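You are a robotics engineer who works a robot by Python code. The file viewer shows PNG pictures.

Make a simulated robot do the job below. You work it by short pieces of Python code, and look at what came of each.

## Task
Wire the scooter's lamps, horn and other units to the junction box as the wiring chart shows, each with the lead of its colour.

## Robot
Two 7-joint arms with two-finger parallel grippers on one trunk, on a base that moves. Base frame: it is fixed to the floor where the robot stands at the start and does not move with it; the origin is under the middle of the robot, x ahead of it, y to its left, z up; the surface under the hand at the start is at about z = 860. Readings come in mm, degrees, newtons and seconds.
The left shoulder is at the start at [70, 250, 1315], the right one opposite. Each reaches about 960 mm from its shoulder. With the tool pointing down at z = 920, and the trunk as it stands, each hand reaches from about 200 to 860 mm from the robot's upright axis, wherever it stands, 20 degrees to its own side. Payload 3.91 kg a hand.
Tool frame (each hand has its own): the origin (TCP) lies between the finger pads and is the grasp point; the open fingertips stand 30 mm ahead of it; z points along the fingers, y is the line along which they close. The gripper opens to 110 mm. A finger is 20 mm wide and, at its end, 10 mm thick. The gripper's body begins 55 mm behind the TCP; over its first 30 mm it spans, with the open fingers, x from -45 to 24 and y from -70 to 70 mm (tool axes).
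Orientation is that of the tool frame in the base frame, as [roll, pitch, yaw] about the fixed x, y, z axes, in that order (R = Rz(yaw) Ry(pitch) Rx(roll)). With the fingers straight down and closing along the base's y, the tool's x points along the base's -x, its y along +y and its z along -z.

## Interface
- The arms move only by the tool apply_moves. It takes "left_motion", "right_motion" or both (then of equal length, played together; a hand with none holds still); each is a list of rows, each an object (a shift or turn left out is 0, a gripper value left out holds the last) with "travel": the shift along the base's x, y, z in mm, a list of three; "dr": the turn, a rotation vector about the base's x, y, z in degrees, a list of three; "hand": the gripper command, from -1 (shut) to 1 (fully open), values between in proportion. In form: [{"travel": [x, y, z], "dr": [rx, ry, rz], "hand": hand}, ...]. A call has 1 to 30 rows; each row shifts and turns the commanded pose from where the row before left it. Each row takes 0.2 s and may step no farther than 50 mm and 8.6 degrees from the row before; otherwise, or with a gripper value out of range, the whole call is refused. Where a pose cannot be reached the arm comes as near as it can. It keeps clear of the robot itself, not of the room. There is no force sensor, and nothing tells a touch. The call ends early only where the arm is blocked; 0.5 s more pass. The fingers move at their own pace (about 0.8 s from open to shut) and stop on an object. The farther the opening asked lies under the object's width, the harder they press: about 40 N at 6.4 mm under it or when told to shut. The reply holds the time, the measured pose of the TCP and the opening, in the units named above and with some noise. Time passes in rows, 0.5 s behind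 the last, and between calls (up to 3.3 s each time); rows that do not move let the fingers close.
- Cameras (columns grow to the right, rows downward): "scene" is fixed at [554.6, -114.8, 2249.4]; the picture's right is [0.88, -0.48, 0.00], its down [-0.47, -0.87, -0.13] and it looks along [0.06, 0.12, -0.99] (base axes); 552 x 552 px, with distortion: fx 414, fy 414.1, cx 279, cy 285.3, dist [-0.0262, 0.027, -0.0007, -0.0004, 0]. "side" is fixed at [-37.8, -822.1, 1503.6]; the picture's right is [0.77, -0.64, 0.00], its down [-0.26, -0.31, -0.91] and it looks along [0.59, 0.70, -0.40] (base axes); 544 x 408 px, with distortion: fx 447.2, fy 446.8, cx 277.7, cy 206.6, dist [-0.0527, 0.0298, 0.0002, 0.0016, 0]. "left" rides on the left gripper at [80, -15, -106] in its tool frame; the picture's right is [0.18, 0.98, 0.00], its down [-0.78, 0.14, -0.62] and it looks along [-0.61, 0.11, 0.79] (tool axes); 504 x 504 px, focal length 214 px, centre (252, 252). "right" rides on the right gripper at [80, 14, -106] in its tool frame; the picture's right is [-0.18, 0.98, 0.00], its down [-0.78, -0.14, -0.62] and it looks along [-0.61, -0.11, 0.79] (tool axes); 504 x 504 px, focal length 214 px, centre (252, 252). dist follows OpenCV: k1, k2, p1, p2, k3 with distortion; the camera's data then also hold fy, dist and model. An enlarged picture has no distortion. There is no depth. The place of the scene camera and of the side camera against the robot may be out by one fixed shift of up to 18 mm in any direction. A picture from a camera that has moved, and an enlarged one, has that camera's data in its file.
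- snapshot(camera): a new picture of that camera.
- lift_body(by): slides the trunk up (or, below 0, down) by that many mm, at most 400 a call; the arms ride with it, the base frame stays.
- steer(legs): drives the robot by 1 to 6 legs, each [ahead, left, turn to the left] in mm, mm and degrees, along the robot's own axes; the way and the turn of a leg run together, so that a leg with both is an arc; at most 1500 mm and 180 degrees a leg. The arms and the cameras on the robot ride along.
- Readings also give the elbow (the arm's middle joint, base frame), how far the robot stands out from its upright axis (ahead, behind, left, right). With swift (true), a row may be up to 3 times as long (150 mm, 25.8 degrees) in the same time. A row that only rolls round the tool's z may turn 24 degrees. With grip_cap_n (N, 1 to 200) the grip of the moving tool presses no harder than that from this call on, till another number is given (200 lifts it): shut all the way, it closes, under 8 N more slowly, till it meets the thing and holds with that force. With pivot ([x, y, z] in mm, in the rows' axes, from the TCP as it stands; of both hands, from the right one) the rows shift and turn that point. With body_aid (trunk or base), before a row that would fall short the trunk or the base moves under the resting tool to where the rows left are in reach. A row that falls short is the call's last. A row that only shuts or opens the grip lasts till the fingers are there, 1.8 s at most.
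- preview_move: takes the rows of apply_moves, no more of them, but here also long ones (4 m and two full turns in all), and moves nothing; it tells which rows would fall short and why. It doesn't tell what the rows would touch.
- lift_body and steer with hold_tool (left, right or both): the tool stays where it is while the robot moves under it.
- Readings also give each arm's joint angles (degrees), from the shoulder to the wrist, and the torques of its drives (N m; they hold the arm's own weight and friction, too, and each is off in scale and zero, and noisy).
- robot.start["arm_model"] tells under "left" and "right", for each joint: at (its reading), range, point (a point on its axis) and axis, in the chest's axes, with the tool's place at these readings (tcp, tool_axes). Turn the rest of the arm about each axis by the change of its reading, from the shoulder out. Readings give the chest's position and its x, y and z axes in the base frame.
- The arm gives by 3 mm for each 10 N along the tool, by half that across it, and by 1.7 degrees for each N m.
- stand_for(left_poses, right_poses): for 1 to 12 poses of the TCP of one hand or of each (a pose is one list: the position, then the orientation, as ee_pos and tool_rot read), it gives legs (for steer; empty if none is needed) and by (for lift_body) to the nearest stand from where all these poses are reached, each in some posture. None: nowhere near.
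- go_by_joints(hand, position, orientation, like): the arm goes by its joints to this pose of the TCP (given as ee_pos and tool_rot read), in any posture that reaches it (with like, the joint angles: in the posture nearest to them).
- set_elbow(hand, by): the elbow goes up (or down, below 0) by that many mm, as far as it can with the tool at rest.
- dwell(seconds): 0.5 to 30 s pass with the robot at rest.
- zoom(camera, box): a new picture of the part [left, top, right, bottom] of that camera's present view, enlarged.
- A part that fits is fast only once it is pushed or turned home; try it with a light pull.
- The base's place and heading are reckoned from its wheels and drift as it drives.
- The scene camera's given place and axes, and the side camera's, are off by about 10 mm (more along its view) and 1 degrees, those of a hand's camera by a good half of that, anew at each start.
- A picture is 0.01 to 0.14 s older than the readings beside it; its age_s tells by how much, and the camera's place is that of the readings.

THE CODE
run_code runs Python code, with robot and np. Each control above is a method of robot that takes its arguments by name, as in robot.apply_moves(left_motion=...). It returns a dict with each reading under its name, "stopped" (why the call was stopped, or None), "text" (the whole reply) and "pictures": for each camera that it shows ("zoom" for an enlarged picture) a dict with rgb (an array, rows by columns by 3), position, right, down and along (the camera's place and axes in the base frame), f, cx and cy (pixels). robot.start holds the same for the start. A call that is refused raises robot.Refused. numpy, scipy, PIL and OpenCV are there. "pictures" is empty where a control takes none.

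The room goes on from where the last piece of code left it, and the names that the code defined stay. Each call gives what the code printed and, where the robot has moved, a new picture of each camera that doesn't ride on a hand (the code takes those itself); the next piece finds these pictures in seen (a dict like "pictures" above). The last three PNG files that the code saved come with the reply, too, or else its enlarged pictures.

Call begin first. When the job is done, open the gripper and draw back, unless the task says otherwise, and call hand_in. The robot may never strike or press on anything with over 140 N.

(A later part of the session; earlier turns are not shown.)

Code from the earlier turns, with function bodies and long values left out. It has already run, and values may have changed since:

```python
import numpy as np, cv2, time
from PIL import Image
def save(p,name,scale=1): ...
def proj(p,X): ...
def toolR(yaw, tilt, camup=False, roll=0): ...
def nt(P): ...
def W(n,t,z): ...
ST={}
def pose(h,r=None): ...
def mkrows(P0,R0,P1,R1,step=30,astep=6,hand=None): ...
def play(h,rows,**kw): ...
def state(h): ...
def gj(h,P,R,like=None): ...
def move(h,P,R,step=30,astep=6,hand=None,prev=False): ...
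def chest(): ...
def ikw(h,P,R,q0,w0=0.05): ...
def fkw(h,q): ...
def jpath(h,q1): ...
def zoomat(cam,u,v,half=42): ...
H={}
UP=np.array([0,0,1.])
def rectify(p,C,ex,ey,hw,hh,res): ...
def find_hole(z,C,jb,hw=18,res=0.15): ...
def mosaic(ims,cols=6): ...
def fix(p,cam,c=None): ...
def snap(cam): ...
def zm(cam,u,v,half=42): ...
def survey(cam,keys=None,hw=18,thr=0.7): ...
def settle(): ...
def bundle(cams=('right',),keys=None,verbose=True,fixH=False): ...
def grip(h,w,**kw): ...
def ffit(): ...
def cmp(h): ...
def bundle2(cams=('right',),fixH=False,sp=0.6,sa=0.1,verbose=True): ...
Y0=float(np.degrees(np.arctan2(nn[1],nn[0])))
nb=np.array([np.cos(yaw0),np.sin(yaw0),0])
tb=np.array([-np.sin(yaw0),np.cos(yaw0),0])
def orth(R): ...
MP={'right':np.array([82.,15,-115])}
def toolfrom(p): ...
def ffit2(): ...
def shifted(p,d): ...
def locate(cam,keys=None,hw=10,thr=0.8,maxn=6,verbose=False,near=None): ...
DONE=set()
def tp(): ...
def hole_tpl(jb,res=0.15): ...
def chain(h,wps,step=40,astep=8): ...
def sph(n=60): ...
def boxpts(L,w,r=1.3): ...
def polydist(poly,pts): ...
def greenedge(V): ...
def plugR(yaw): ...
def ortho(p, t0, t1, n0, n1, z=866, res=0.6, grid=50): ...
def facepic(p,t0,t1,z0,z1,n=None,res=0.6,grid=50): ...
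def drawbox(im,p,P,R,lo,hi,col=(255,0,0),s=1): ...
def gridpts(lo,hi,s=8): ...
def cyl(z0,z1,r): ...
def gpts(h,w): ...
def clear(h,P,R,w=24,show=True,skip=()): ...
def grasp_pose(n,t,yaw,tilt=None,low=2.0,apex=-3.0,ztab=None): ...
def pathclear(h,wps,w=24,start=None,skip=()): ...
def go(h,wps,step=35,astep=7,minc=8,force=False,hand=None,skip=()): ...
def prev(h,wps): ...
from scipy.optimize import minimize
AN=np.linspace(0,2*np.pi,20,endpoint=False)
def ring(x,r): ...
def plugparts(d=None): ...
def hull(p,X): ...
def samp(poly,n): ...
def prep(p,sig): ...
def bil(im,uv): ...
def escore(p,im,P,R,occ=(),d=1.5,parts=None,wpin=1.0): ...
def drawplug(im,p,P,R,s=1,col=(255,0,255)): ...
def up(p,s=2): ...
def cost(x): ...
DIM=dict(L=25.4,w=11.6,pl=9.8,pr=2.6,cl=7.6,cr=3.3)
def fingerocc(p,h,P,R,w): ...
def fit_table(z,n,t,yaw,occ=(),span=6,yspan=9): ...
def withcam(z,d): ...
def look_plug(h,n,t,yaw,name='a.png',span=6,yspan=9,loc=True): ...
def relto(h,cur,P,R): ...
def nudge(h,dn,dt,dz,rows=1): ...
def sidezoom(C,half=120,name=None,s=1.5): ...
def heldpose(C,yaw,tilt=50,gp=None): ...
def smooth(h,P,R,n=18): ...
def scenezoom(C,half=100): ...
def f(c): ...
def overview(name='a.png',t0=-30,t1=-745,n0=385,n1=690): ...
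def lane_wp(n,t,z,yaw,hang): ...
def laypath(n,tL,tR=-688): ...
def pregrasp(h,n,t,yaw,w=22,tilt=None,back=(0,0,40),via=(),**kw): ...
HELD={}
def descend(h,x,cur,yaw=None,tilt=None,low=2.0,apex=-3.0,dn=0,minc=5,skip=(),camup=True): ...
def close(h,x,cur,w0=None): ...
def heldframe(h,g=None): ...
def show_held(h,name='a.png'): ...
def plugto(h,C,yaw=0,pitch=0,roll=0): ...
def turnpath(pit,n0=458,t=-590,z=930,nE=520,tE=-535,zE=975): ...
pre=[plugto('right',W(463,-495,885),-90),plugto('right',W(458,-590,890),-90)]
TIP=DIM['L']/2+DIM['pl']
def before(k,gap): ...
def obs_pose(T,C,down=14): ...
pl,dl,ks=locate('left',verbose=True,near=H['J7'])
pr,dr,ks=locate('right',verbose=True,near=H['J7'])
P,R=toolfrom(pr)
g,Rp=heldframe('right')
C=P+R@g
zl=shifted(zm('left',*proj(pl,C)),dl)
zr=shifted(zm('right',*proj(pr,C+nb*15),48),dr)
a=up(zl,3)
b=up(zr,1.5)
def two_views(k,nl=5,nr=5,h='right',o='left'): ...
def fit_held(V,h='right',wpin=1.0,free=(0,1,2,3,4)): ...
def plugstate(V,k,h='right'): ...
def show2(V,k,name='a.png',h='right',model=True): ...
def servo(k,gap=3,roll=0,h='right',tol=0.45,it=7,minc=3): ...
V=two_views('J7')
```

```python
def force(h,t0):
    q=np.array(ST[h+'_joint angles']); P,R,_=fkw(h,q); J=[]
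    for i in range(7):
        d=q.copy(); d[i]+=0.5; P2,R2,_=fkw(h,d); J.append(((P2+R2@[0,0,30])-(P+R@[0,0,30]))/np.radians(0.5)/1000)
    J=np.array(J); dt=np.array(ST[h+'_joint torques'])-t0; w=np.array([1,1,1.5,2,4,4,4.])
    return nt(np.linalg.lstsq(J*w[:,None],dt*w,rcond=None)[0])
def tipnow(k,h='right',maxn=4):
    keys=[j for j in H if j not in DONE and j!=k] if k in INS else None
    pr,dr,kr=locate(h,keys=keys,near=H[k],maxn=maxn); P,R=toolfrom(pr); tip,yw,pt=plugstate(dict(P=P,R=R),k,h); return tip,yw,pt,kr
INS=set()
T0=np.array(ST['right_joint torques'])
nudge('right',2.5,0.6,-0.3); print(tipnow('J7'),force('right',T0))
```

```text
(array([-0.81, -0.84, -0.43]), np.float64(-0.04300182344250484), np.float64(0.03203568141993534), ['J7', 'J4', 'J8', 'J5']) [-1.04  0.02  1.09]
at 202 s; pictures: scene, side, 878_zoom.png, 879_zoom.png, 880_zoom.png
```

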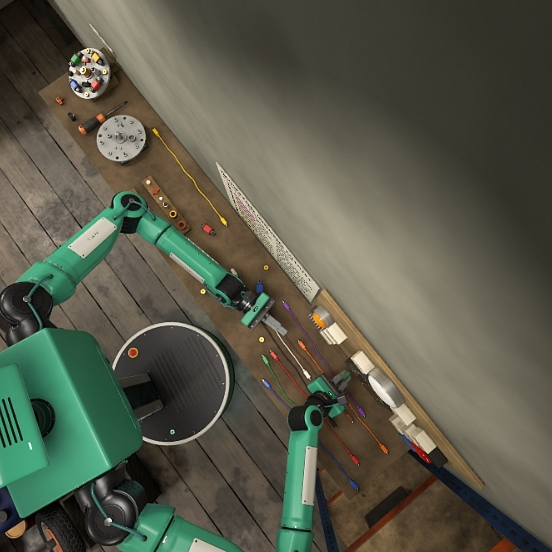

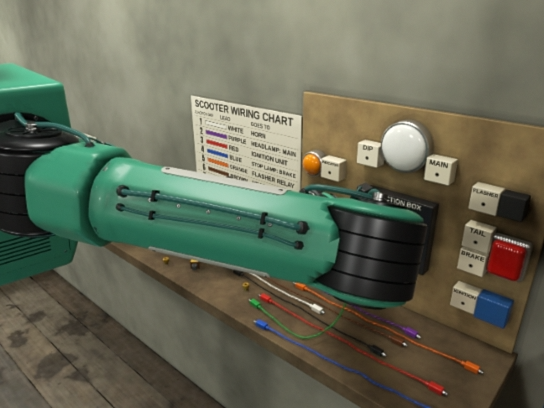

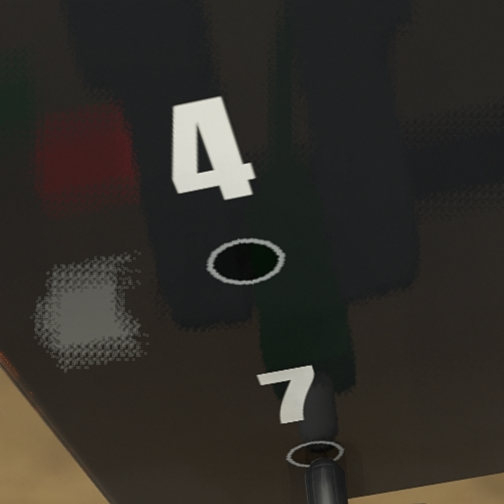

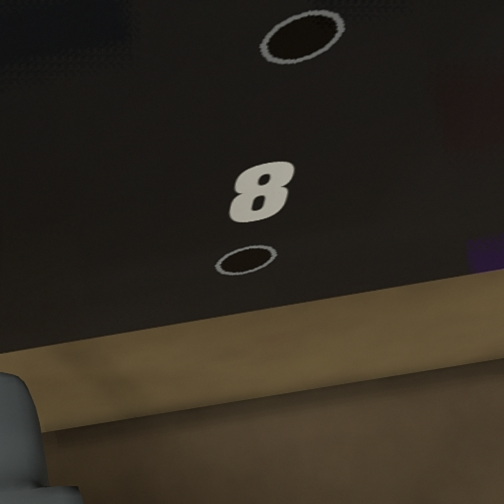

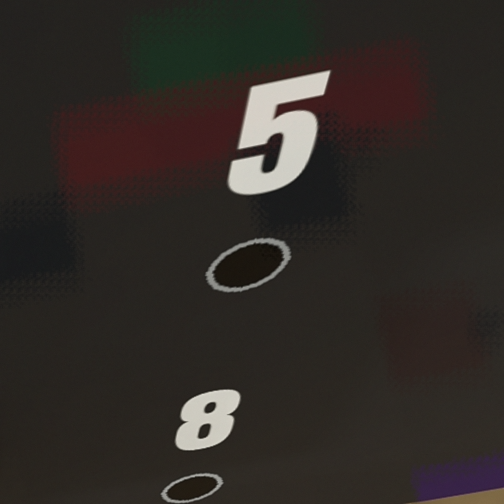

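```python
INS.add('J7')
nudge('right',1.5,0.6,0.2); a=tipnow('J7'); print(a[0],np.round(a[1:3],2),force('right',T0))
for i in range(3):
    nudge('right',2.5,0,0); a=tipnow('J7'); F=force('right',T0); print(a[0],np.round(a[1:3],2),F,nt(pose('right')[0]))
    if abs(F[0])>12: break
V=two_views('J7'); show2(V,'J7')
```

```text
[ 0.82 -0.02 -0.07] [-0.1   0.08] [ 2.64  0.03 -1.42]
[1.97 0.   0.  ] [-0.   -0.04] [ 2.93 -0.16 -0.26] [ 609.66 -386.95 1023.5 ]
[3.68 0.04 0.12] [-0.17 -0.07] [ 6.22  1.08 -1.53] [ 613.84 -386.81 1023.5 ]
[4.32 0.05 0.13] [-0.06 -0.18] [ 7.56  0.52 -0.98] [ 614.22 -386.37 1023.8 ]
tip [4.33 0.05 0.13] -0.06 -0.18 loc ['J4', 'J5', 'J1', 'J2', 'J6'] ['J4', 'J8', 'J5', 'J1', 'J9']
at 204 s; pictures: scene, side, a.png
```

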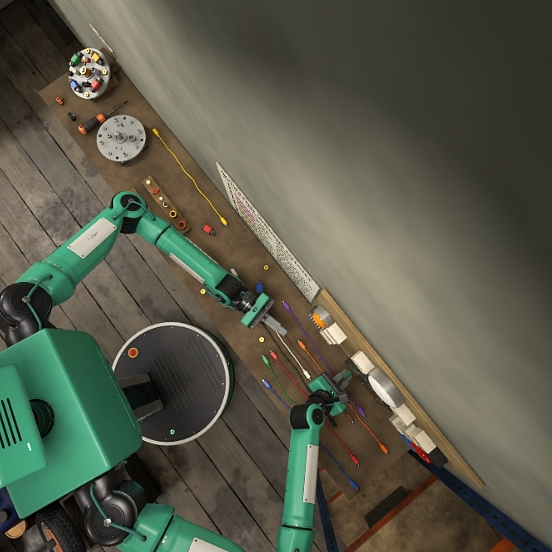

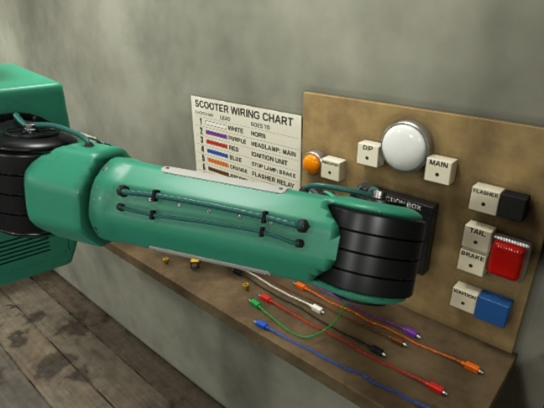

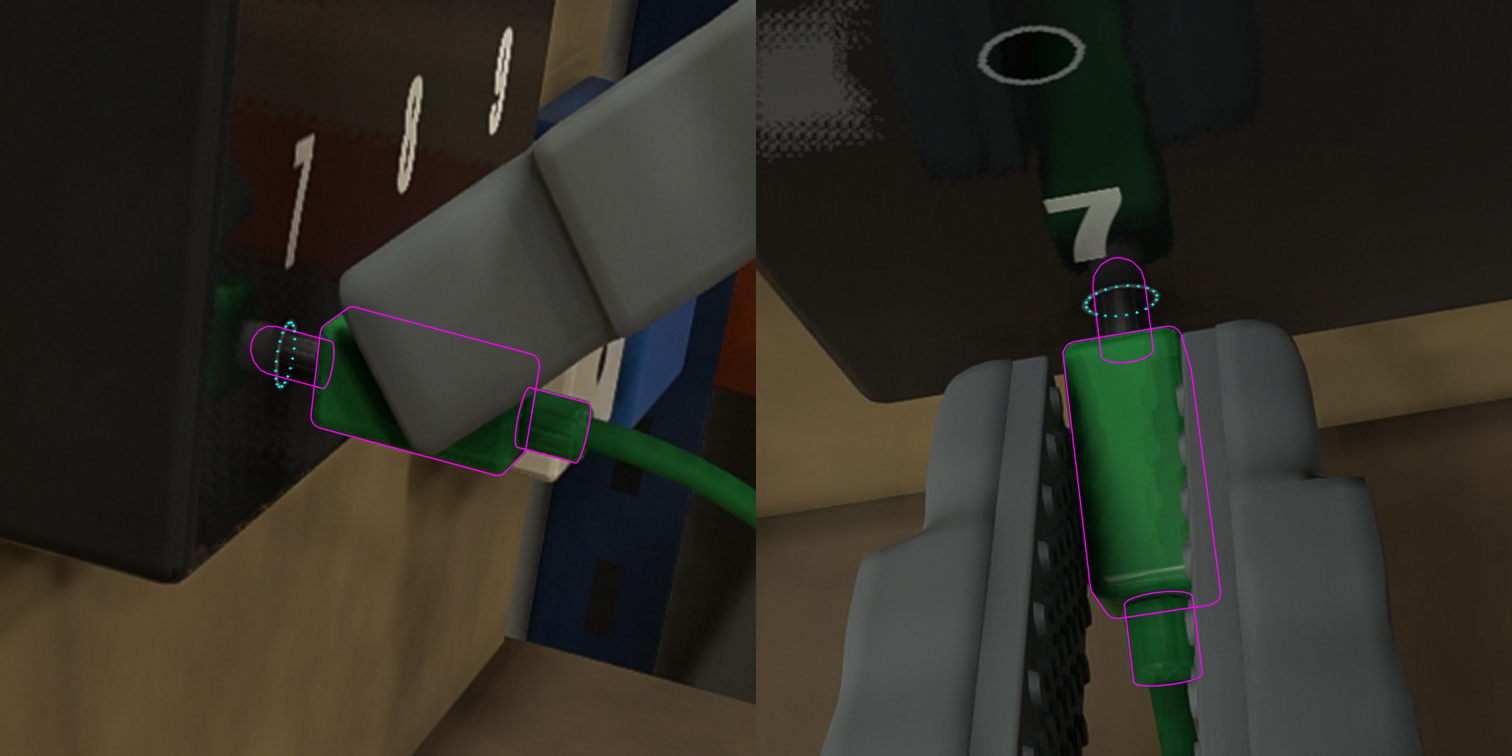

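```python
for i in range(6):
    nudge('right',2.5,0,0); a=tipnow('J7'); F=force('right',T0); print(a[0],np.round(a[1:3],2),F,nt(pose('right')[0]))
    if abs(F[0])>24 or a[0][0]>9.6: break
V=two_views('J7'); show2(V,'J7'); show2(V,'J7','b.png',model=False)
```

```text
[5.69 0.02 0.04] [-0.12 -0.36] [10.11  0.54 -0.33] [ 615.75 -386.92 1022.6 ]
[9.67 0.03 0.05] [-0.04 -0.28] [ 7.21  0.86 -0.19] [ 619.11 -386.15 1024.3 ]
tip [9.67 0.03 0.05] -0.03 -0.28 loc ['J4', 'J5', 'J1', 'J2', 'J6'] ['J4', 'J8', 'J5', 'J1', 'J9']
tip [9.67 0.03 0.05] -0.03 -0.28 loc ['J4', 'J5', 'J1', 'J2', 'J6'] ['J4', 'J8', 'J5', 'J1', 'J9']
at 205 s; pictures: scene, side, a.png, b.png
```

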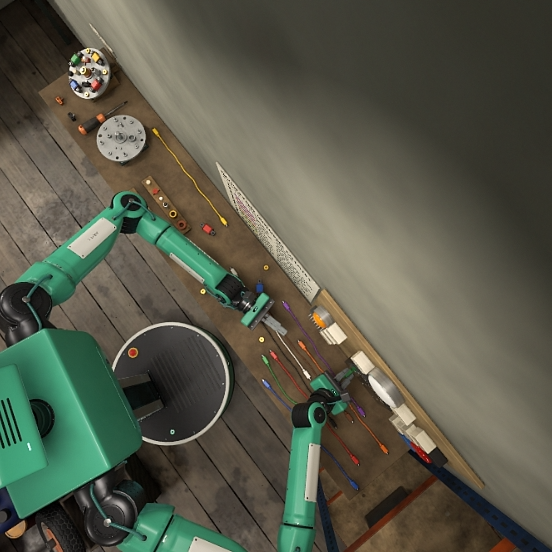

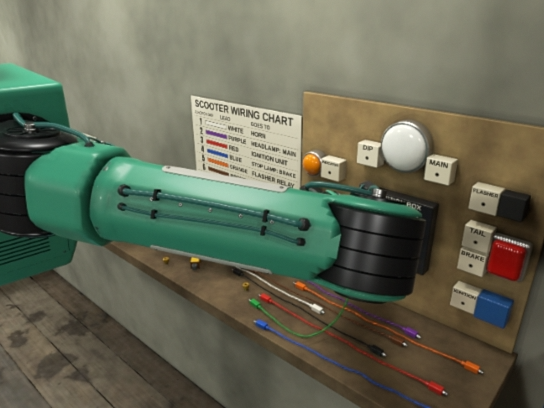

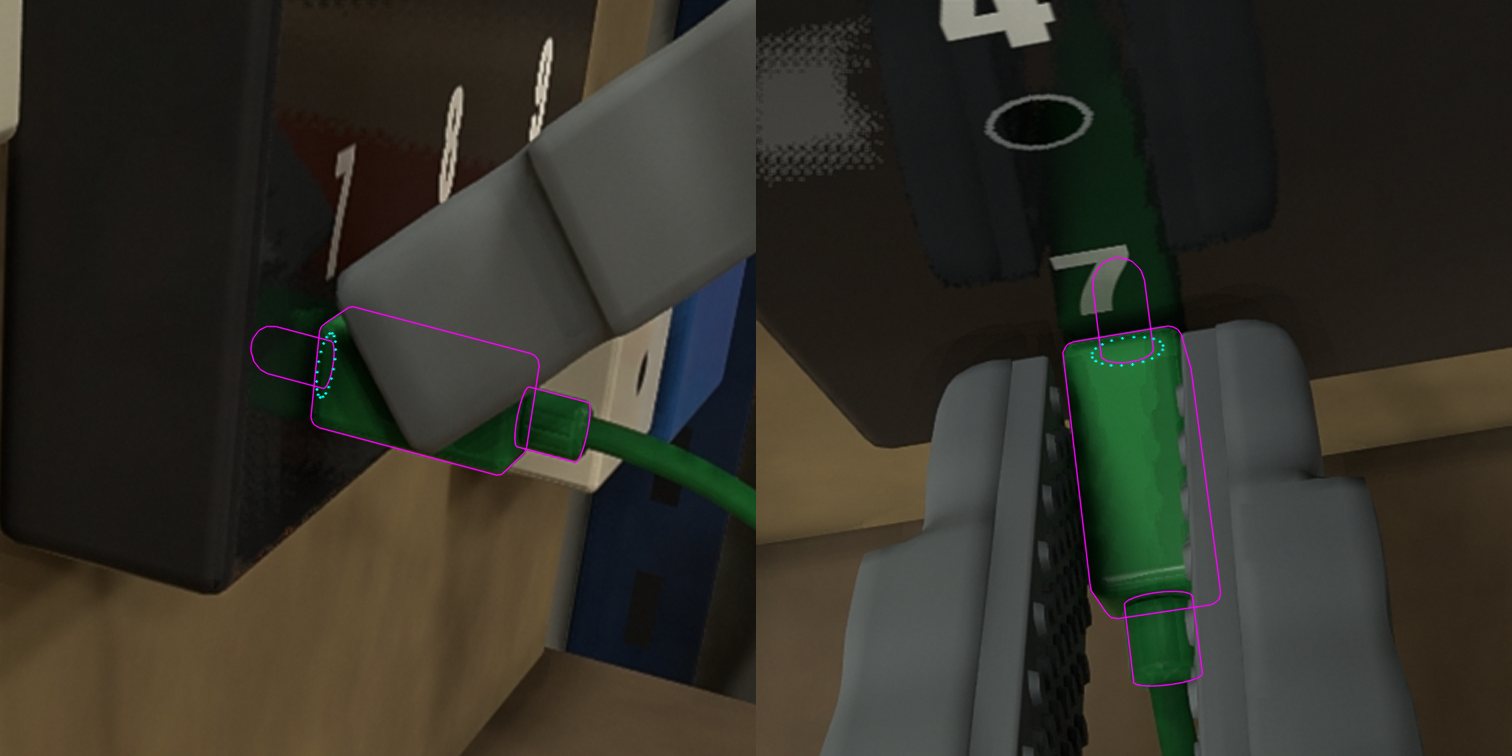

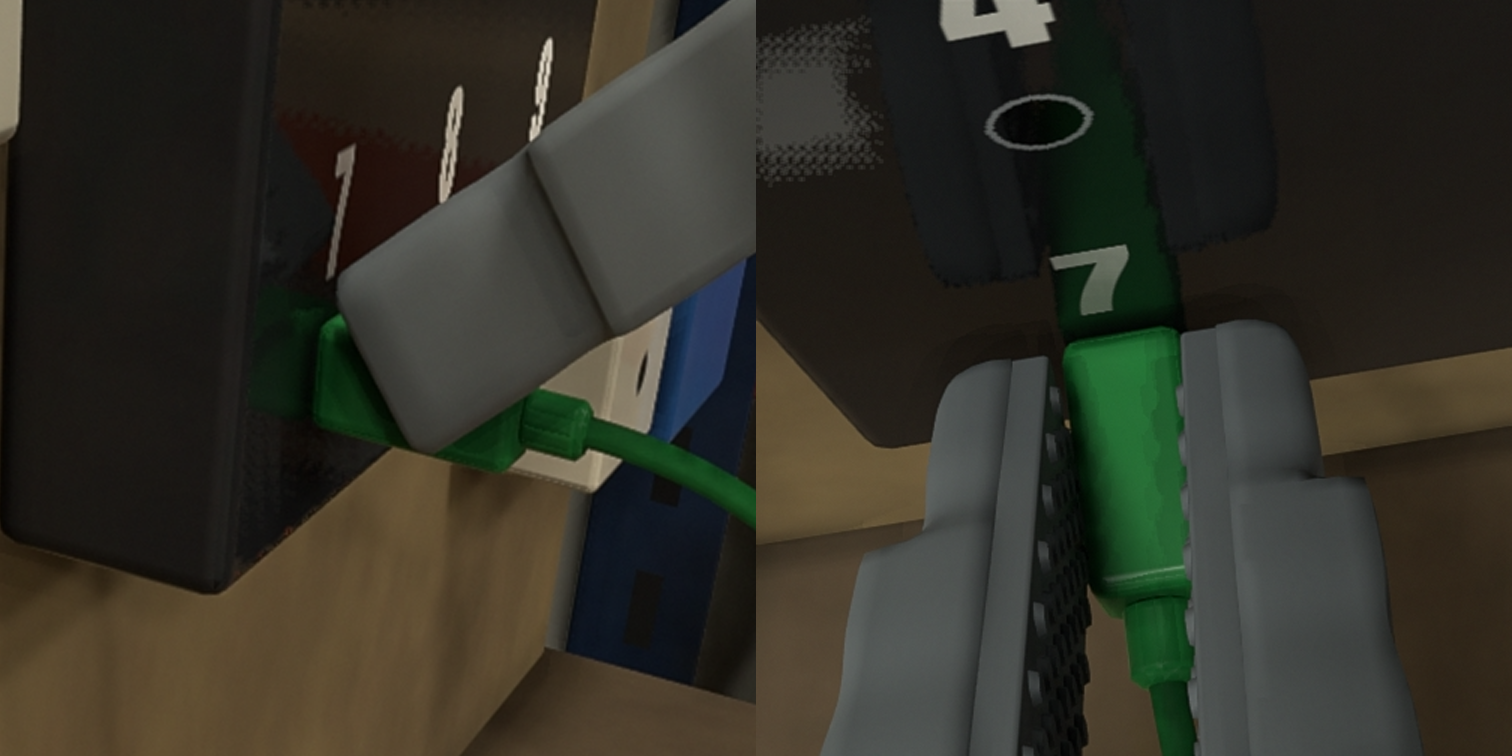

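```python
for d in (2.5,-3.5,-3,-2):
    nudge('right',d,0,0); a=tipnow('J7'); F=force('right',T0); print(d,a[0],np.round(a[1:3],2),F,nt(pose('right')[0]))
Image.fromarray(up(snap('left'),1.5)).save('a.png')
```

```text
2.5 [9.78 0.04 0.01] [-0.1  -0.42] [11.83  0.55  0.24] [ 619.21 -386.16 1024.3 ]
-3.5 [9.75 0.06 0.13] [-0.1  -0.19] [ 7.04  1.48 -1.3 ] [ 619.11 -386.15 1024.2 ]
-3 [9.78 0.04 0.15] [-0.08  0.22] [-0.52  0.97 -0.51] [ 619.01 -386.13 1024.  ]
-2 [9.78 0.04 0.13] [-0.1   0.35] [-7.54  1.77  0.7 ] [ 618.92 -386.11 1023.8 ]
at 208 s; pictures: scene, side, a.png
```

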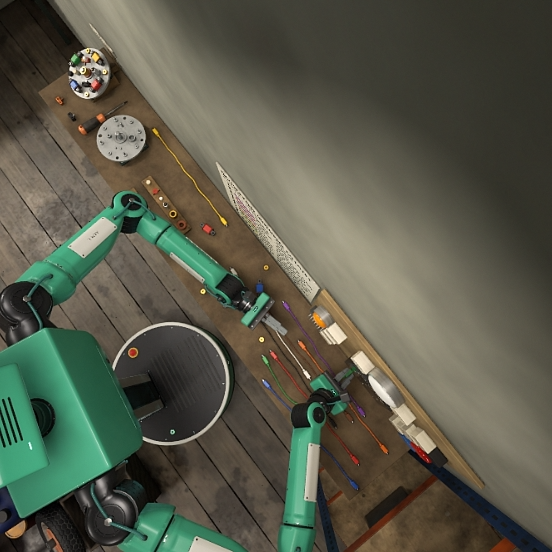

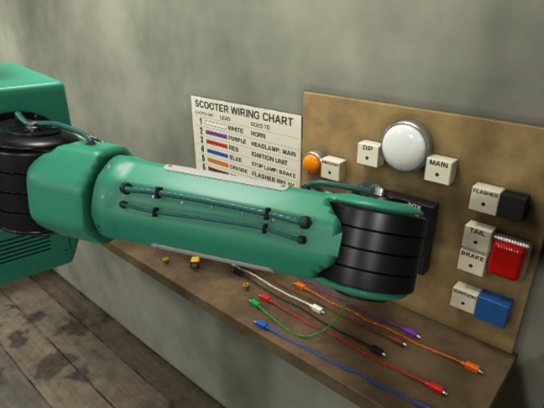

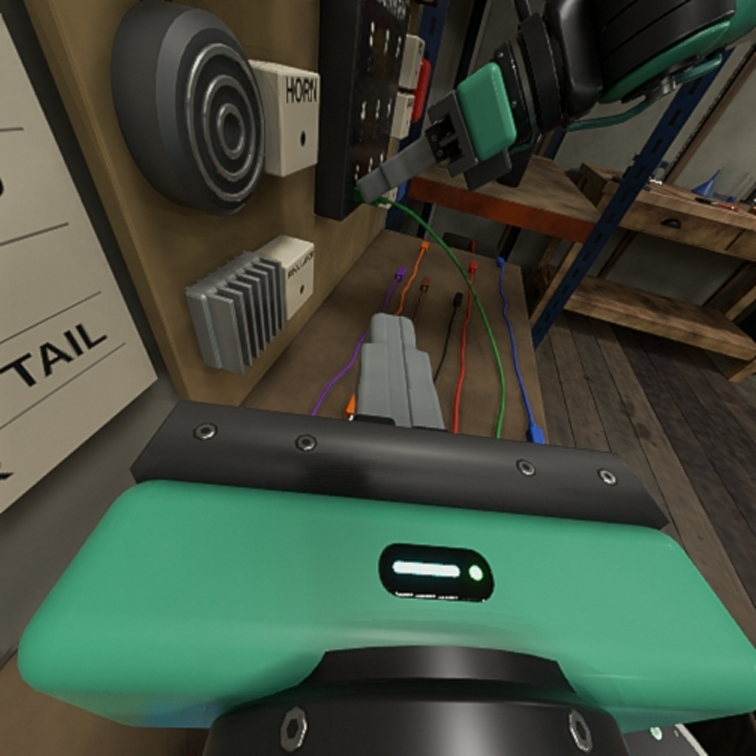

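```python
def release(k,h='right',w=21,back=55):
    grip(h,w); P,R=pose(h)
    r=play(h,mkrows(P,R,P-R[:,2]*20,R,10)+mkrows(P,R,P-R[:,2]*(back-20),R,18)); DONE.add(k)
nudge('right',2.5,0,0); print(force('right',T0)); release('J7')
def checkplug(k,cam='left',name=None):
    p,d,ks=locate(cam,near=H[k],maxn=4,thr=0.72); C=H[k]-nb*DIM['L']/2; z=shifted(zm(cam,*proj(p,C)),d)
    im=up(z,3); drawplug(im,z,C,plugR(0),3); u,v=np.clip(proj(z,C)*3,250,1512-250).astype(int); im=im[v-250:v+250,u-250:u+250]
    if name: Image.fromarray(im).save(name)
    return im
checkplug('J7',name='b.png')
P,R=obs_pose(H['REG'],W(560,90,1090),8); print(go('left',[(P,R)])); state('left')
x,cur=pregrasp('right',462,-203,85,via=[(W(500,-330,1030),toolR(Y0+45,50,True))])
```

```text
[-0.92  0.88 -1.27]
err [-3.6 -2.5 -0.7]
True
left nt [555.3  -4.4 990.3] rot [178.4 -77.9 -68. ] w 0.2 q [  75.   48. -116.  105. -123.  -20.    9.] elb [ 418.  477. 1234.] chest [5.0, -0.3, 1314.4]
right nt [ 459.9 -231.6  931. ] rot [179.6 -50.1  94.7] w 21.7 q [  71.   54. -106.  105.  -53.   33.  -79.] elb [ 208. -605. 1227.] chest [5.0, -0.2, 1314.0]
plug [ 459.7  -204.07   82.16] score 50.4 tool [ 459.92 -233.27  933.24] loc [] [0. 0. 0.]
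at 215 s; pictures: scene, side, b.png, a.png
```

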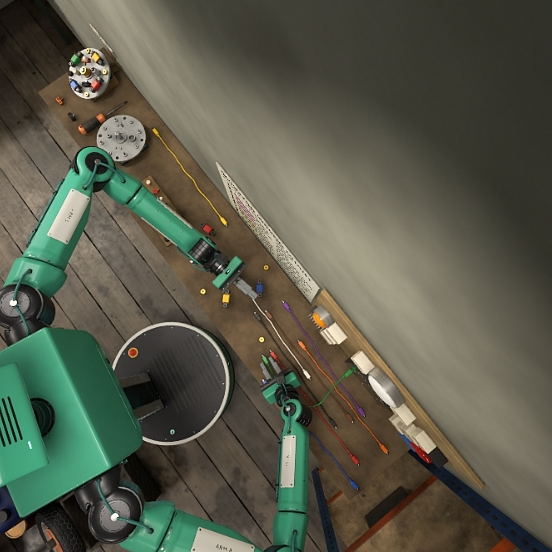

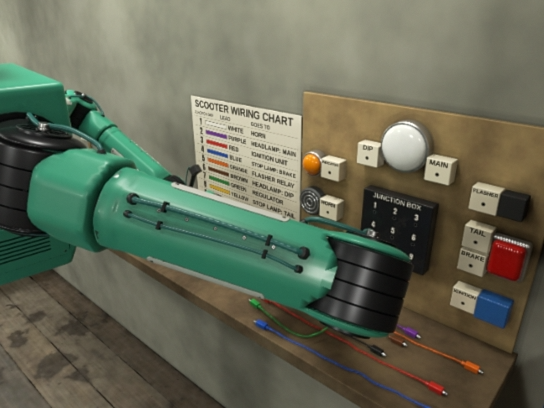

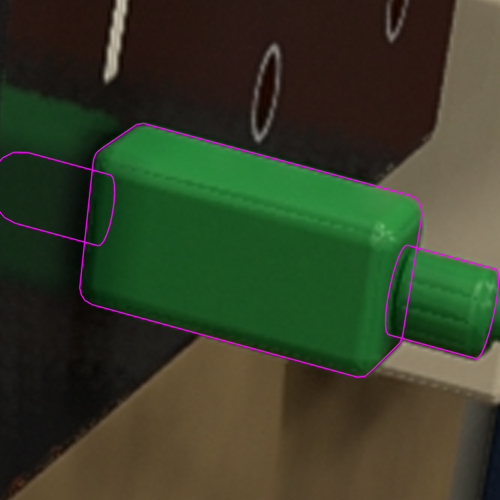

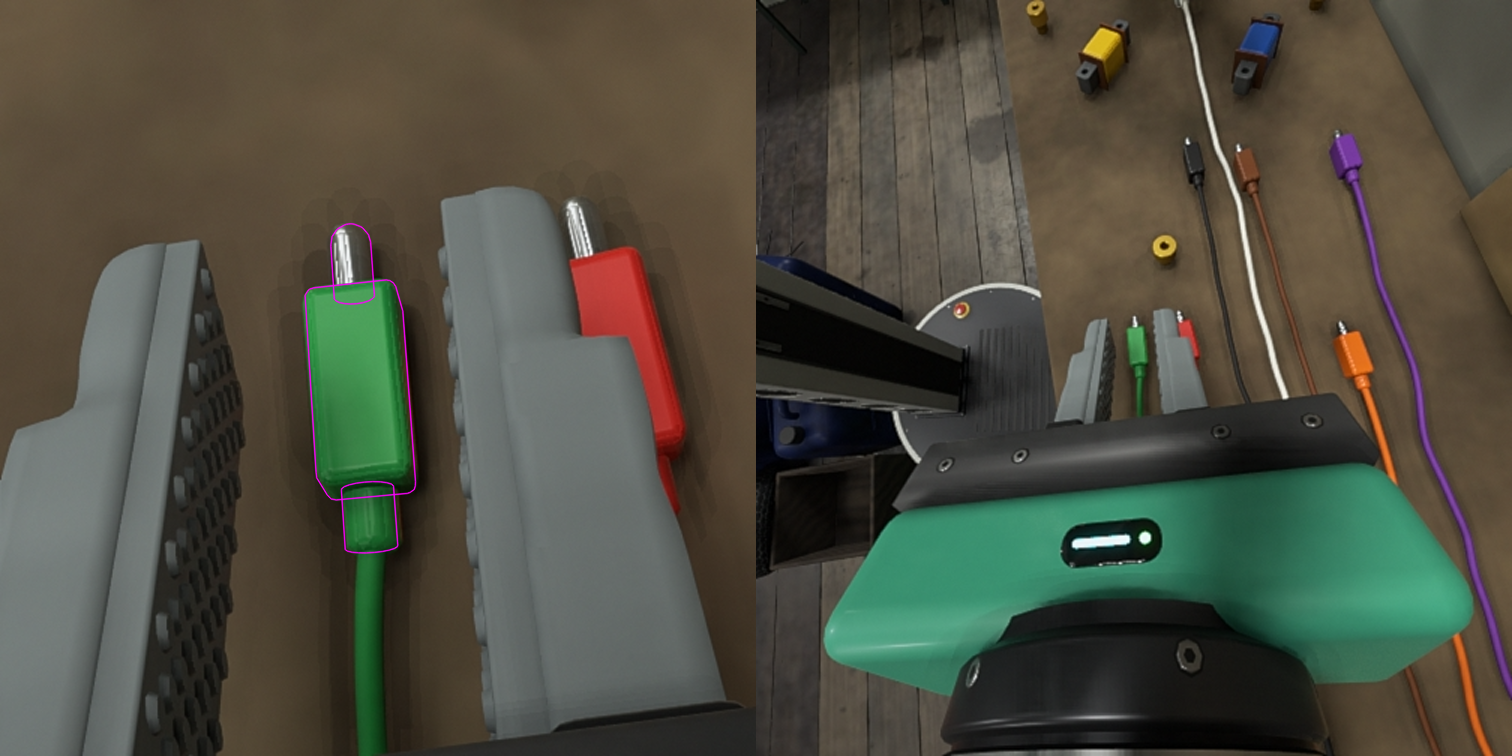

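```python
x,cur=descend('right',x,cur,low=2.0); close('right',x,cur); show_held('right','a.png')
P,R=pose('right')
print(go('right',[(P+W(0,-5,45),R),plugto('right',W(520,-235,950),50),plugto('right',before('REG',18))],step=20)); state('right')
V=two_views('REG'); fit_held(V); show2(V,'REG','b.png'); save(V['pl'],'c.png',1.5)
```

```text
plug [ 459.21 -203.92   83.09] score 53.4 tool [ 457.03 -222.08  901.18] loc [] [0. 0. 0.]
plug [ 460.04 -203.69   82.37] score 46.4 tool [ 457.   -221.65  890.46] loc [] [0. 0. 0.]
plug [ 460.01 -205.09   83.33] score 46.2 tool [ 456.77 -225.11  889.52] loc [] [0. 0. 0.]
grasp err [-0.57 -0.64 -0.22]
width 10.9
held [-4.48  0.   30.27 40.11  0.    0.  ]
True
right nt [ 590.4 -268.5  975.1] rot [179.6 -49.9   9.3] w 10.9 q [  92.   38. -128.  112.   13.  -54.  -72.] elb [ 317. -538. 1314.] chest [5.2, 0.4, 1315.3]
held [-4.48  0.   30.27 40.11  0.    0.  ] -> [-4.01 -0.01 29.18 39.53  0.71  0.  ] 52.5
tip [-18.46  -3.26  -0.77] 0.39 -0.64 loc ['REG', 'HORN', 'J4', 'J5', 'BRAKE'] ['REG', 'HORN']
at 223 s; pictures: scene, side, a.png, b.png, c.png
```

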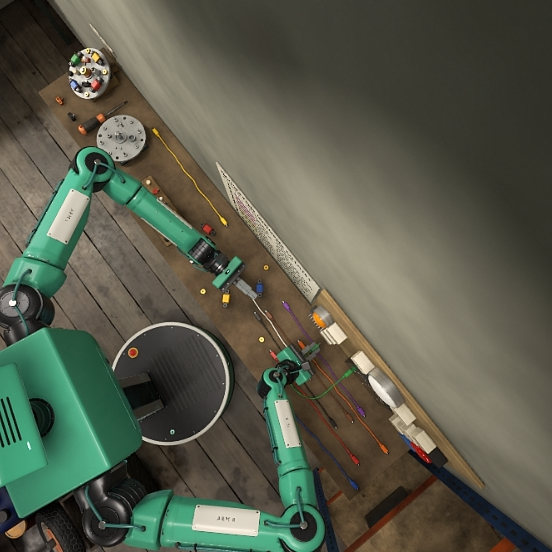

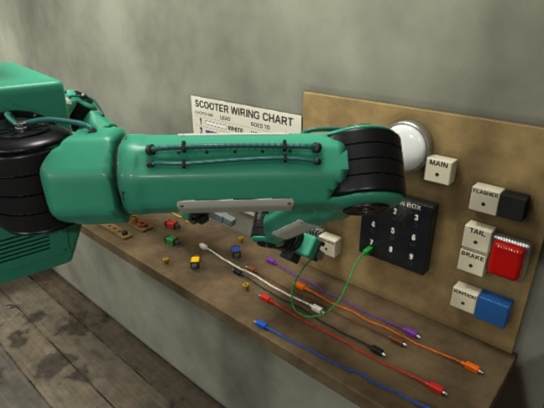

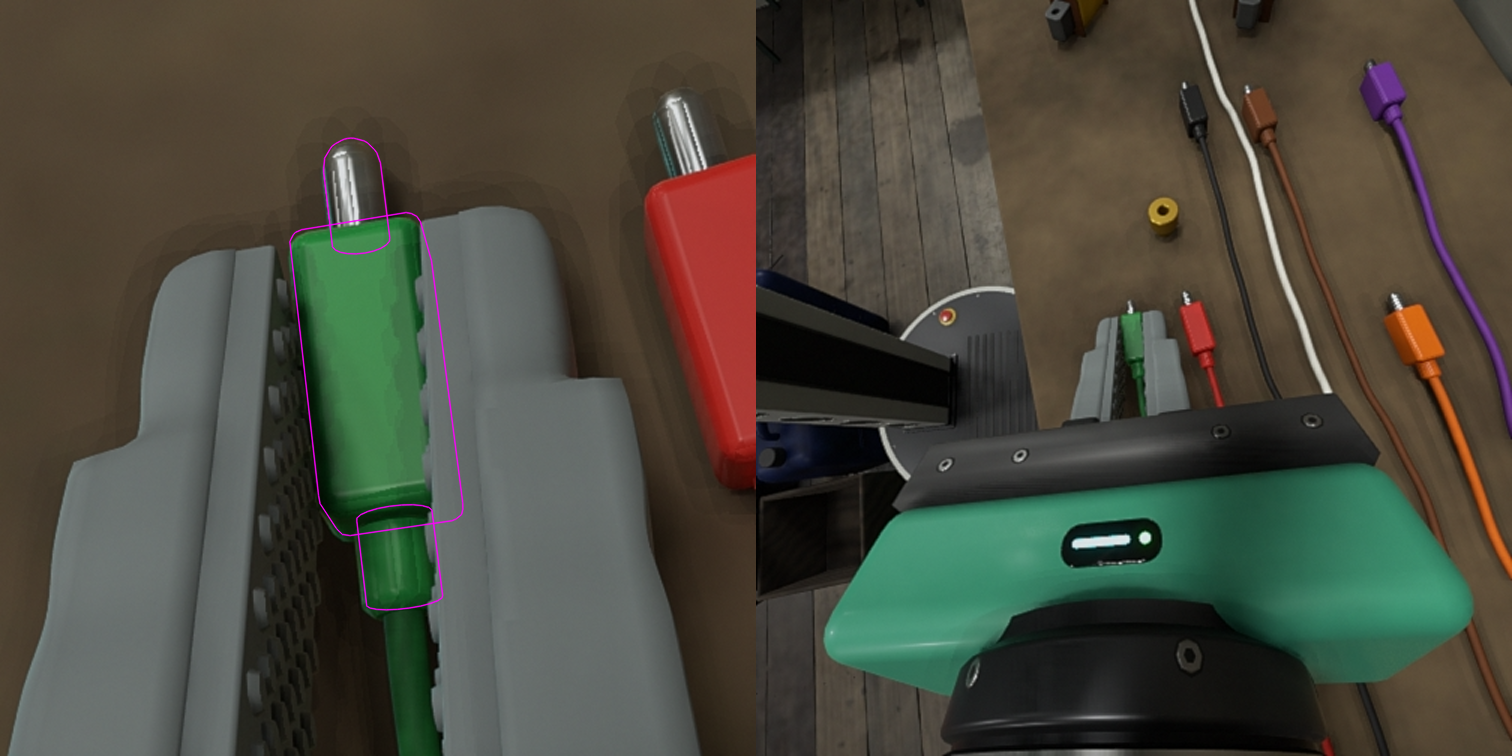

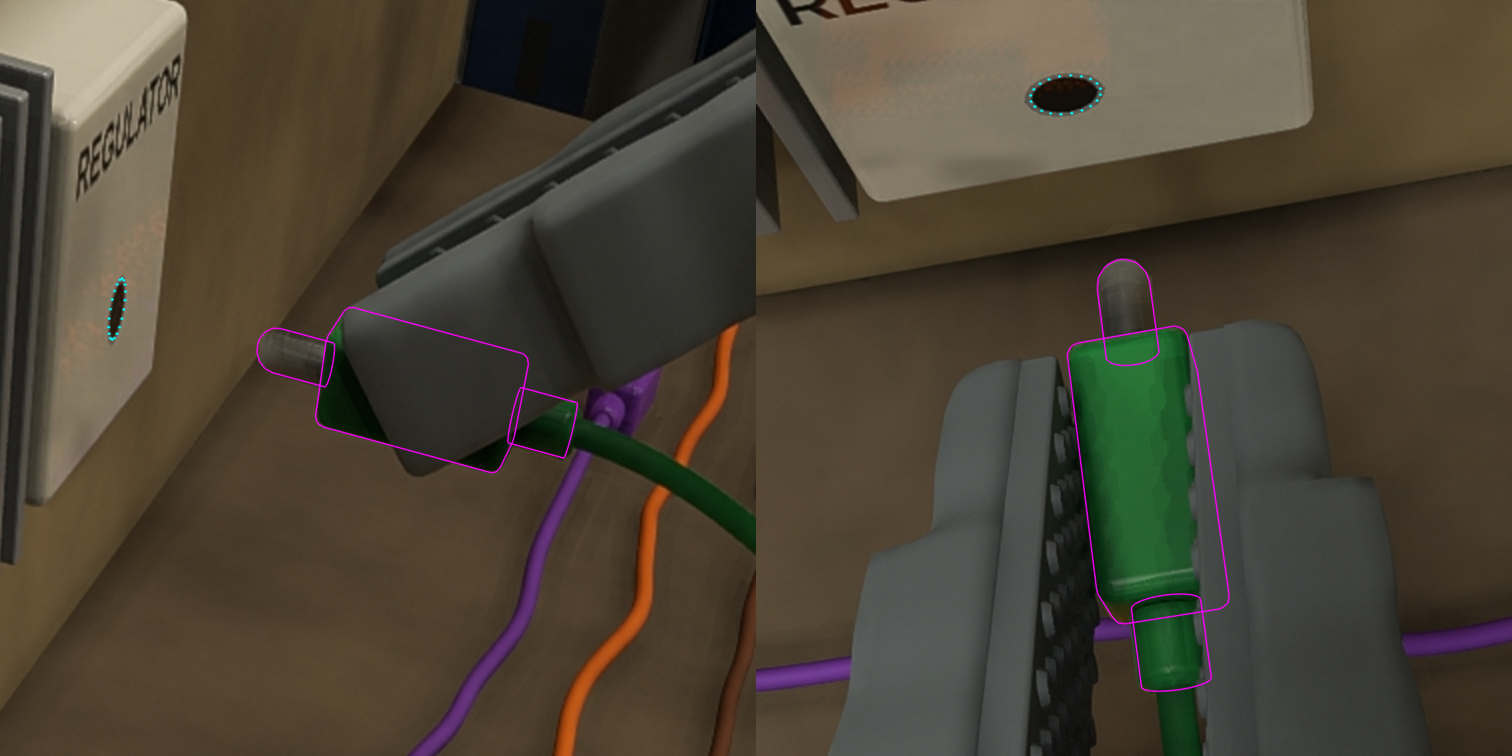

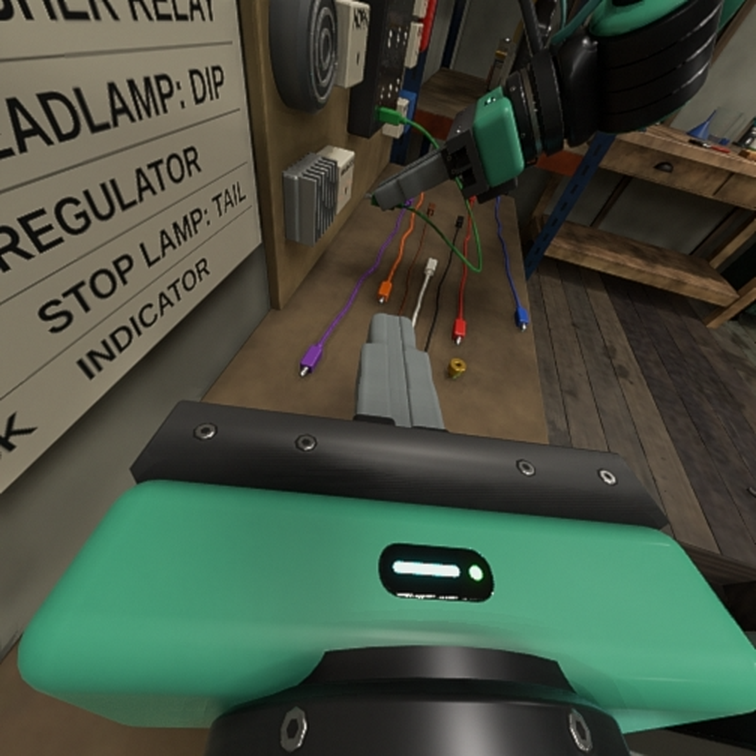

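```python
def insert(k,roll=0,h='right',fmax=22):
    INS.discard(k)
    if not servo(k,4,roll,h,tol=1.1,it=5): print('servo not converged')
    t0=np.array(ST[h+'_joint torques']); tip,yw,pt,kr=tipnow(k,h)
    if np.hypot(tip[1],tip[2])>2 or not kr: print('abort',tip,kr); return False
    for i in range(8):
        e=np.hypot(tip[1],tip[2]); adv=min(2.0,0.7-tip[0]) if e<0.9 else max(0,min(1.5,-1.5-tip[0]))
        nudge(h,max(adv,0) if e>=0.9 else max(adv,1.2),-0.6*tip[1],-0.6*tip[2]); tip,yw,pt,kr=tipnow(k,h); print('  near',tip,kr)
        if i==0 or tip[0]<-0.8: t0=(t0+np.array(ST[h+'_joint torques']))/2
        if tip[0]>-0.6: break
    INS.add(k); cmd=0
    for i in range(11):
        nudge(h,2.5,0,0); cmd+=2.5; tip,yw,pt,kr=tipnow(k,h); F=force(h,t0); print('  push',tip,round(yw,1),round(pt,1),'F',F.round(1),len(kr))
        if tip[0]>9.0 and cmd>=10: break
        if F[0]>fmax or (F[0]>11 and tip[0]<2.2): print('BLOCKED'); globals()['T0']=t0; return False
    nudge(h,2.5,0,0); tip,yw,pt,kr=tipnow(k,h); F=force(h,t0); print('  home',tip,'F',F.round(1)); home=tip[0]; back=0
    for i in range(7):
        d=2.5 if F[0]>3 else 1.3; nudge(h,-d,0,0); F=force(h,t0); back+=d
        if F[0]<-3: break
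    tip,yw,pt,kr=tipnow(k,h); print('  pull',tip,'F',F.round(1),'back',back)
    nudge(h,2.2,0,0); print('  rest F',force(h,t0).round(1)); globals()['T0']=t0
    return bool(tip[0]>home-0.7 and home>9.0)
ok=insert('REG'); print(ok); V=two_views('REG'); show2(V,'REG'); show2(V,'REG','b.png',model=False)
```

```text
servo [-18.46  -3.26  -0.77] 0.39 -0.64 ['REG', 'HORN']
  servo [-3.26  0.33  1.04] 0.47 0.01 ['REG', 'HORN']
  near [-2.13  0.59  1.19] ['REG', 'HORN']
  near [-2.49  0.51  0.19] ['REG', 'HORN']
  near [-0.81  0.27  0.11] ['REG', 'HORN']
  near [0.45 0.19 0.24] ['HORN']
  push [ 3.12  0.32 -0.4 ] 0.4 -0.1 F [ 3.2  0.  -0. ] 1
  push [3.69 0.16 0.1 ] 0.4 -0.3 F [ 3.2 -0.4  2.1] 1
  push [4.47 0.2  0.25] 0.4 -0.4 F [6.5 0.6 1.9] 1
  push [ 8.34  0.44 -0.23] 0.4 -0.5 F [7.3 1.8 2. ] 1
  push [9.65 0.22 0.1 ] 0.3 -0.6 F [7.6 1.4 3.1] 1
  home [9.46 0.15 0.19] F [14.7  2.6  1. ]
  pull [10.09  0.33 -0.2 ] F [-3.5  0.8  3.2] back 8.8
  rest F [1.9 1.4 2.4]
True
tip [10.04  0.3  -0.23] 0.35 -0.22 loc ['HORN', 'J4', 'J5', 'BRAKE'] ['HORN']
tip [10.04  0.3  -0.23] 0.35 -0.22 loc ['HORN', 'J4', 'J5', 'BRAKE'] ['HORN']
at 232 s; pictures: scene, side, a.png, b.png
```

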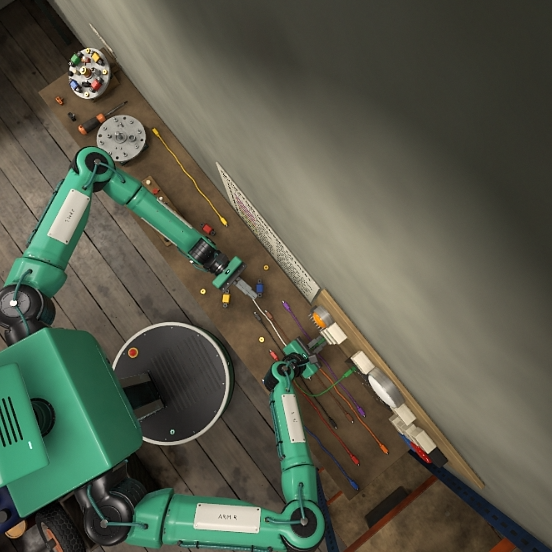

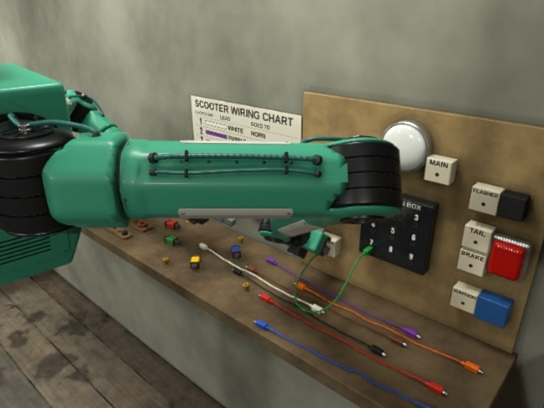

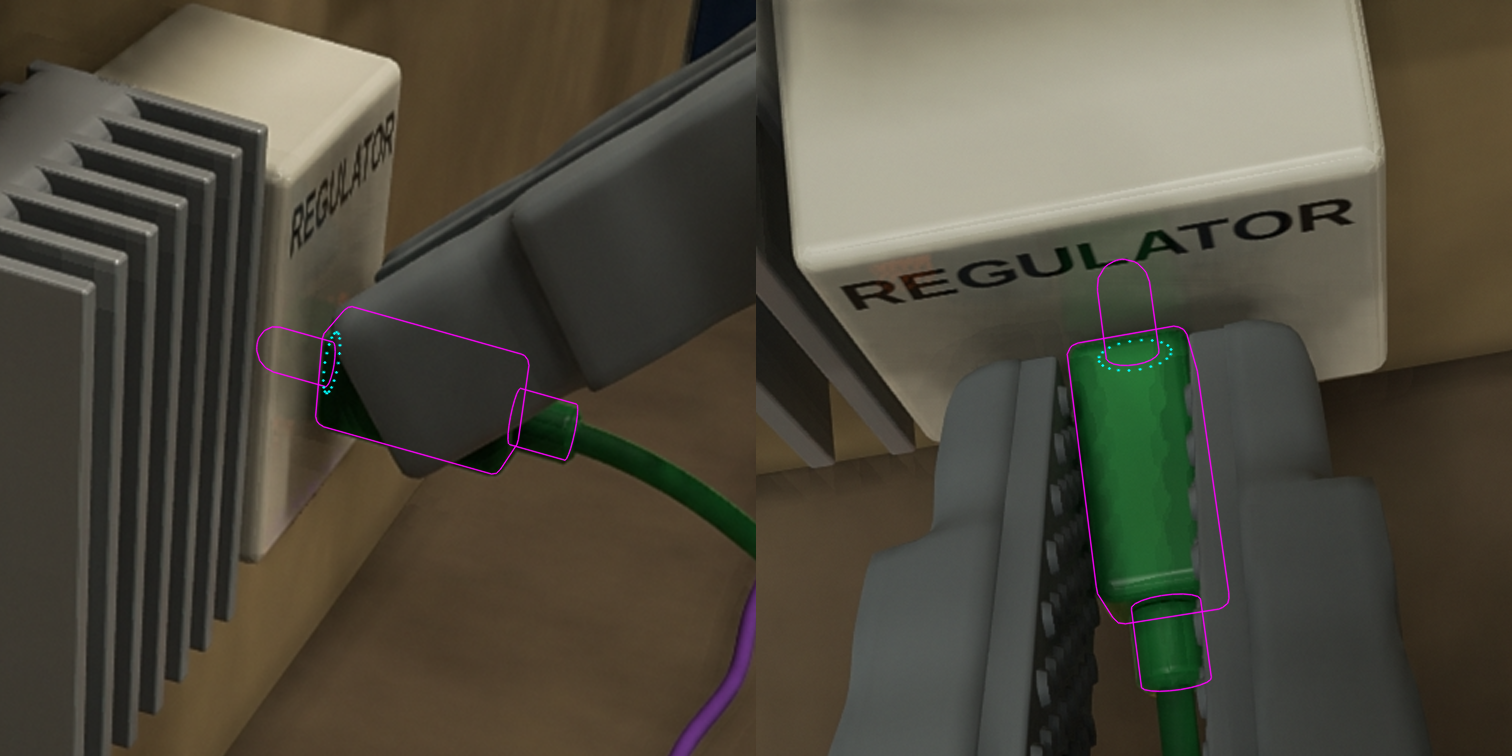

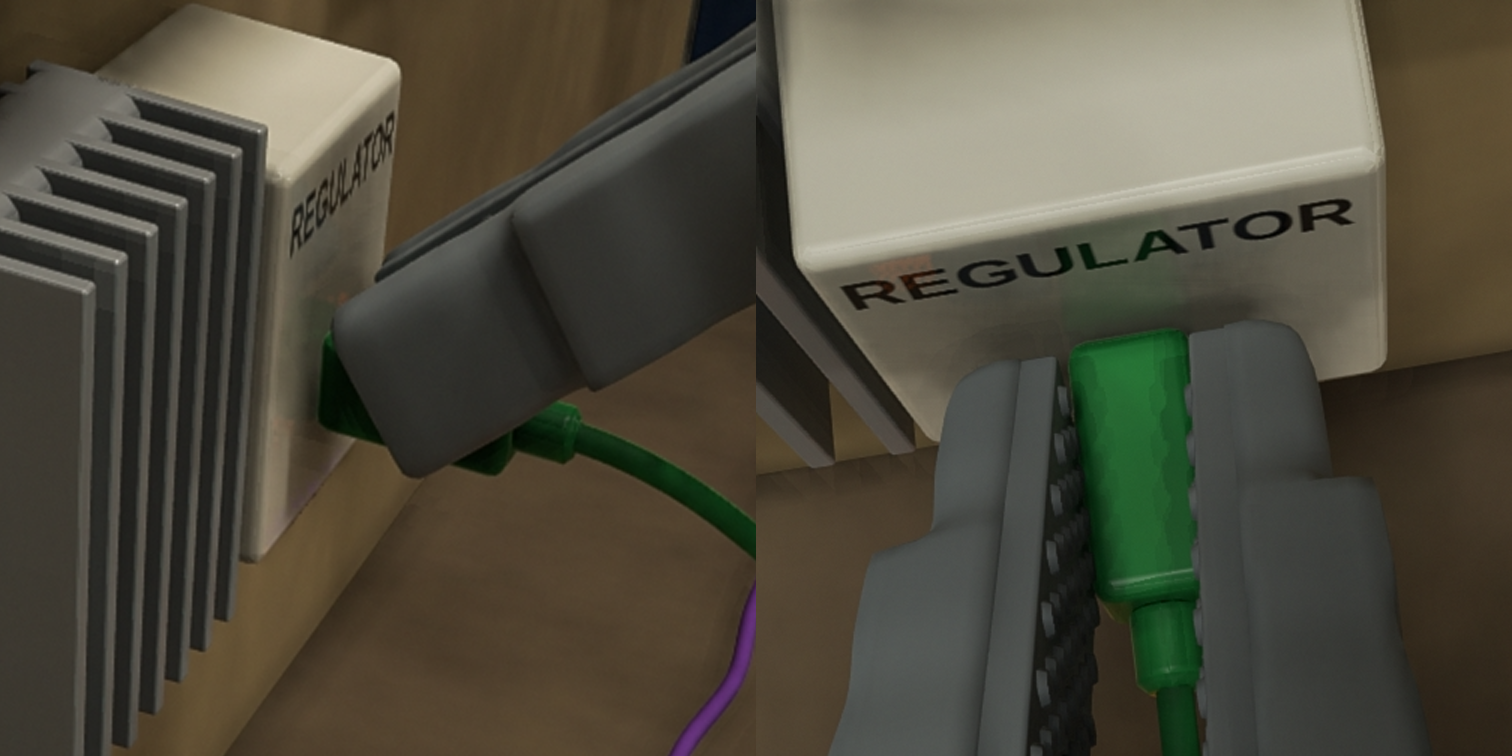

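```python
release('REG'); checkplug('REG',name='b.png')
LMP={}
for k in H:
    if k[0]=='J': LMP['l'+k]=(H[k]+UP*15.5,7,9.5)
    else:
        LMP['a'+k]=(H[k]+UP*21.5+tb*10,12,7.5); LMP['b'+k]=(H[k]+UP*21.5-tb*10,12,7.5)
for i,dt in enumerate((42,0,-42)): LMP['T%d'%i]=(H['J2']+UP*39+tb*dt,13,8)
LM={}
def grab_lms():
    p,d,ks=locate('right',maxn=10,verbose=True)
    for k,(C,a,b) in LMP.items():
        u,v=proj(p,C); vw=C-p['position']; q=(vw@nb)/np.linalg.norm(vw)**2*((vw@nb)/np.linalg.norm(vw))
        if not(25<u<480 and 20<v<185) or (k in LM and LM[k]['q']>q): continue
        z=shifted(zm('right',u,v),d); LM[k]=dict(C=C,q=q,T=rectify(z,C,-tb,-UP,a,b,0.15))
for P,R in [(W(530,-310,1075),toolR(Y0,80,True)),(W(530,-330,1160),toolR(Y0,90,True)),(W(530,-440,1050),toolR(Y0,88,True)),(W(530,-540,1150),toolR(Y0,92,True)),(W(530,-590,1020),toolR(Y0,85,True))]:
    if go('right',[(P,R)]): state('right'); grab_lms()
print([k for k in LMP if k not in LM])
Image.fromarray(mosaic([cv2.resize(LM[k]['T'],(150,110)) for k in LM],8)).save('a.png')
```

```text
right nt [ 530.4 -308.2 1074.9] rot [-180.   -79.8    9. ] w 20.7 q [  84.   55. -123.  127.  -27.  -69.  -65.] elb [ 217. -611. 1282.] chest [4.5, 0.3, 1319.8]
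 locate right [('IND', 0.99), ('HORN', 0.99), ('J1', 0.97), ('J2', 0.96), ('J3', 0.96), ('J4', 0.97), ('J5', 0.98), ('J6', 0.97), ('J8', 0.96), ('J9', 0.97)] [-0.23 -0.15 -0.29  0.05  0.    0.  ] res 0.22419787308820105
right nt [ 533.8 -330.5 1159. ] rot [-137.9  -89.7  -32.5] w 20.7 q [  93.   61. -122.  132.  -30.  -66.  -65.] elb [ 176. -629. 1310.] chest [4.3, 0.4, 1308.7]
 locate right [('DIP', 0.99), ('MAIN', 0.99), ('BRAKE', 0.99), ('IND', 1.0), ('J1', 0.97), ('J2', 0.98), ('J3', 0.97), ('J4', 0.97), ('J5', 0.97), ('J6', 0.97)] [-0.46  0.98 -2.09 -0.09  0.09  0.06] res 0.2518881242430666
right nt [ 529.6 -440.5 1051.6] rot [-174.   -88.4    3. ] w 20.7 q [  79.   70. -121.  117.  -52.  -55.  -48.] elb [ 119. -647. 1272.] chest [5.1, -0.8, 1314.5]
 locate right [('TAIL', 0.99), ('BRAKE', 0.99), ('IND', 0.99), ('HORN', 0.99), ('J1', 0.98), ('J2', 0.97), ('J3', 0.97), ('J4', 0.96), ('J5', 0.97), ('J6', 0.96)] [-1.15  0.38 -1.44  0.01  0.03 -0.02] res 0.27081010245285597
err [-4.2  1.8 -0.2]
right nt [ 525.8 -538.2 1149.8] rot [ 13.  -88.4 175.9] w 20.7 q [  86.   85. -114.  116.  -57.  -36.  -42.] elb [  19. -659. 1303.] chest [4.3, -1.1, 1315.1]
 locate right [('DIP', 0.99), ('MAIN', 0.99), ('FLA', 0.99), ('TAIL', 0.99), ('BRAKE', 0.99), ('IND', 0.99), ('HORN', 0.99), ('J1', 0.97), ('J2', 0.97), ('J4', 0.97)] [-0.49 -0.78  0.11  0.03 -0.05  0.08] res 0.3624269994293172
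right nt [ 530.  -590.8 1021.6] rot [-178.5  -85.3    8. ] w 20.7 q [  76.   77. -118.   99.  -74.  -39.  -20.] elb [  65. -657. 1284.] chest [4.9, -0.9, 1317.5]
 locate right [('TAIL', 0.99), ('BRAKE', 0.99), ('J1', 0.97), ('J2', 0.96), ('J3', 0.95), ('J4', 0.98), ('J5', 0.97), ('J6', 0.97), ('J8', 0.97), ('J9', 0.98)] [-0.32 -0.67  0.04 -0.02  0.04  0.02] res 0.2724543150623049
['aREG', 'bREG', 'lJ7', 'lJ8', 'aIGN', 'bIGN']
at 242 s; pictures: scene, side, b.png, a.png
```

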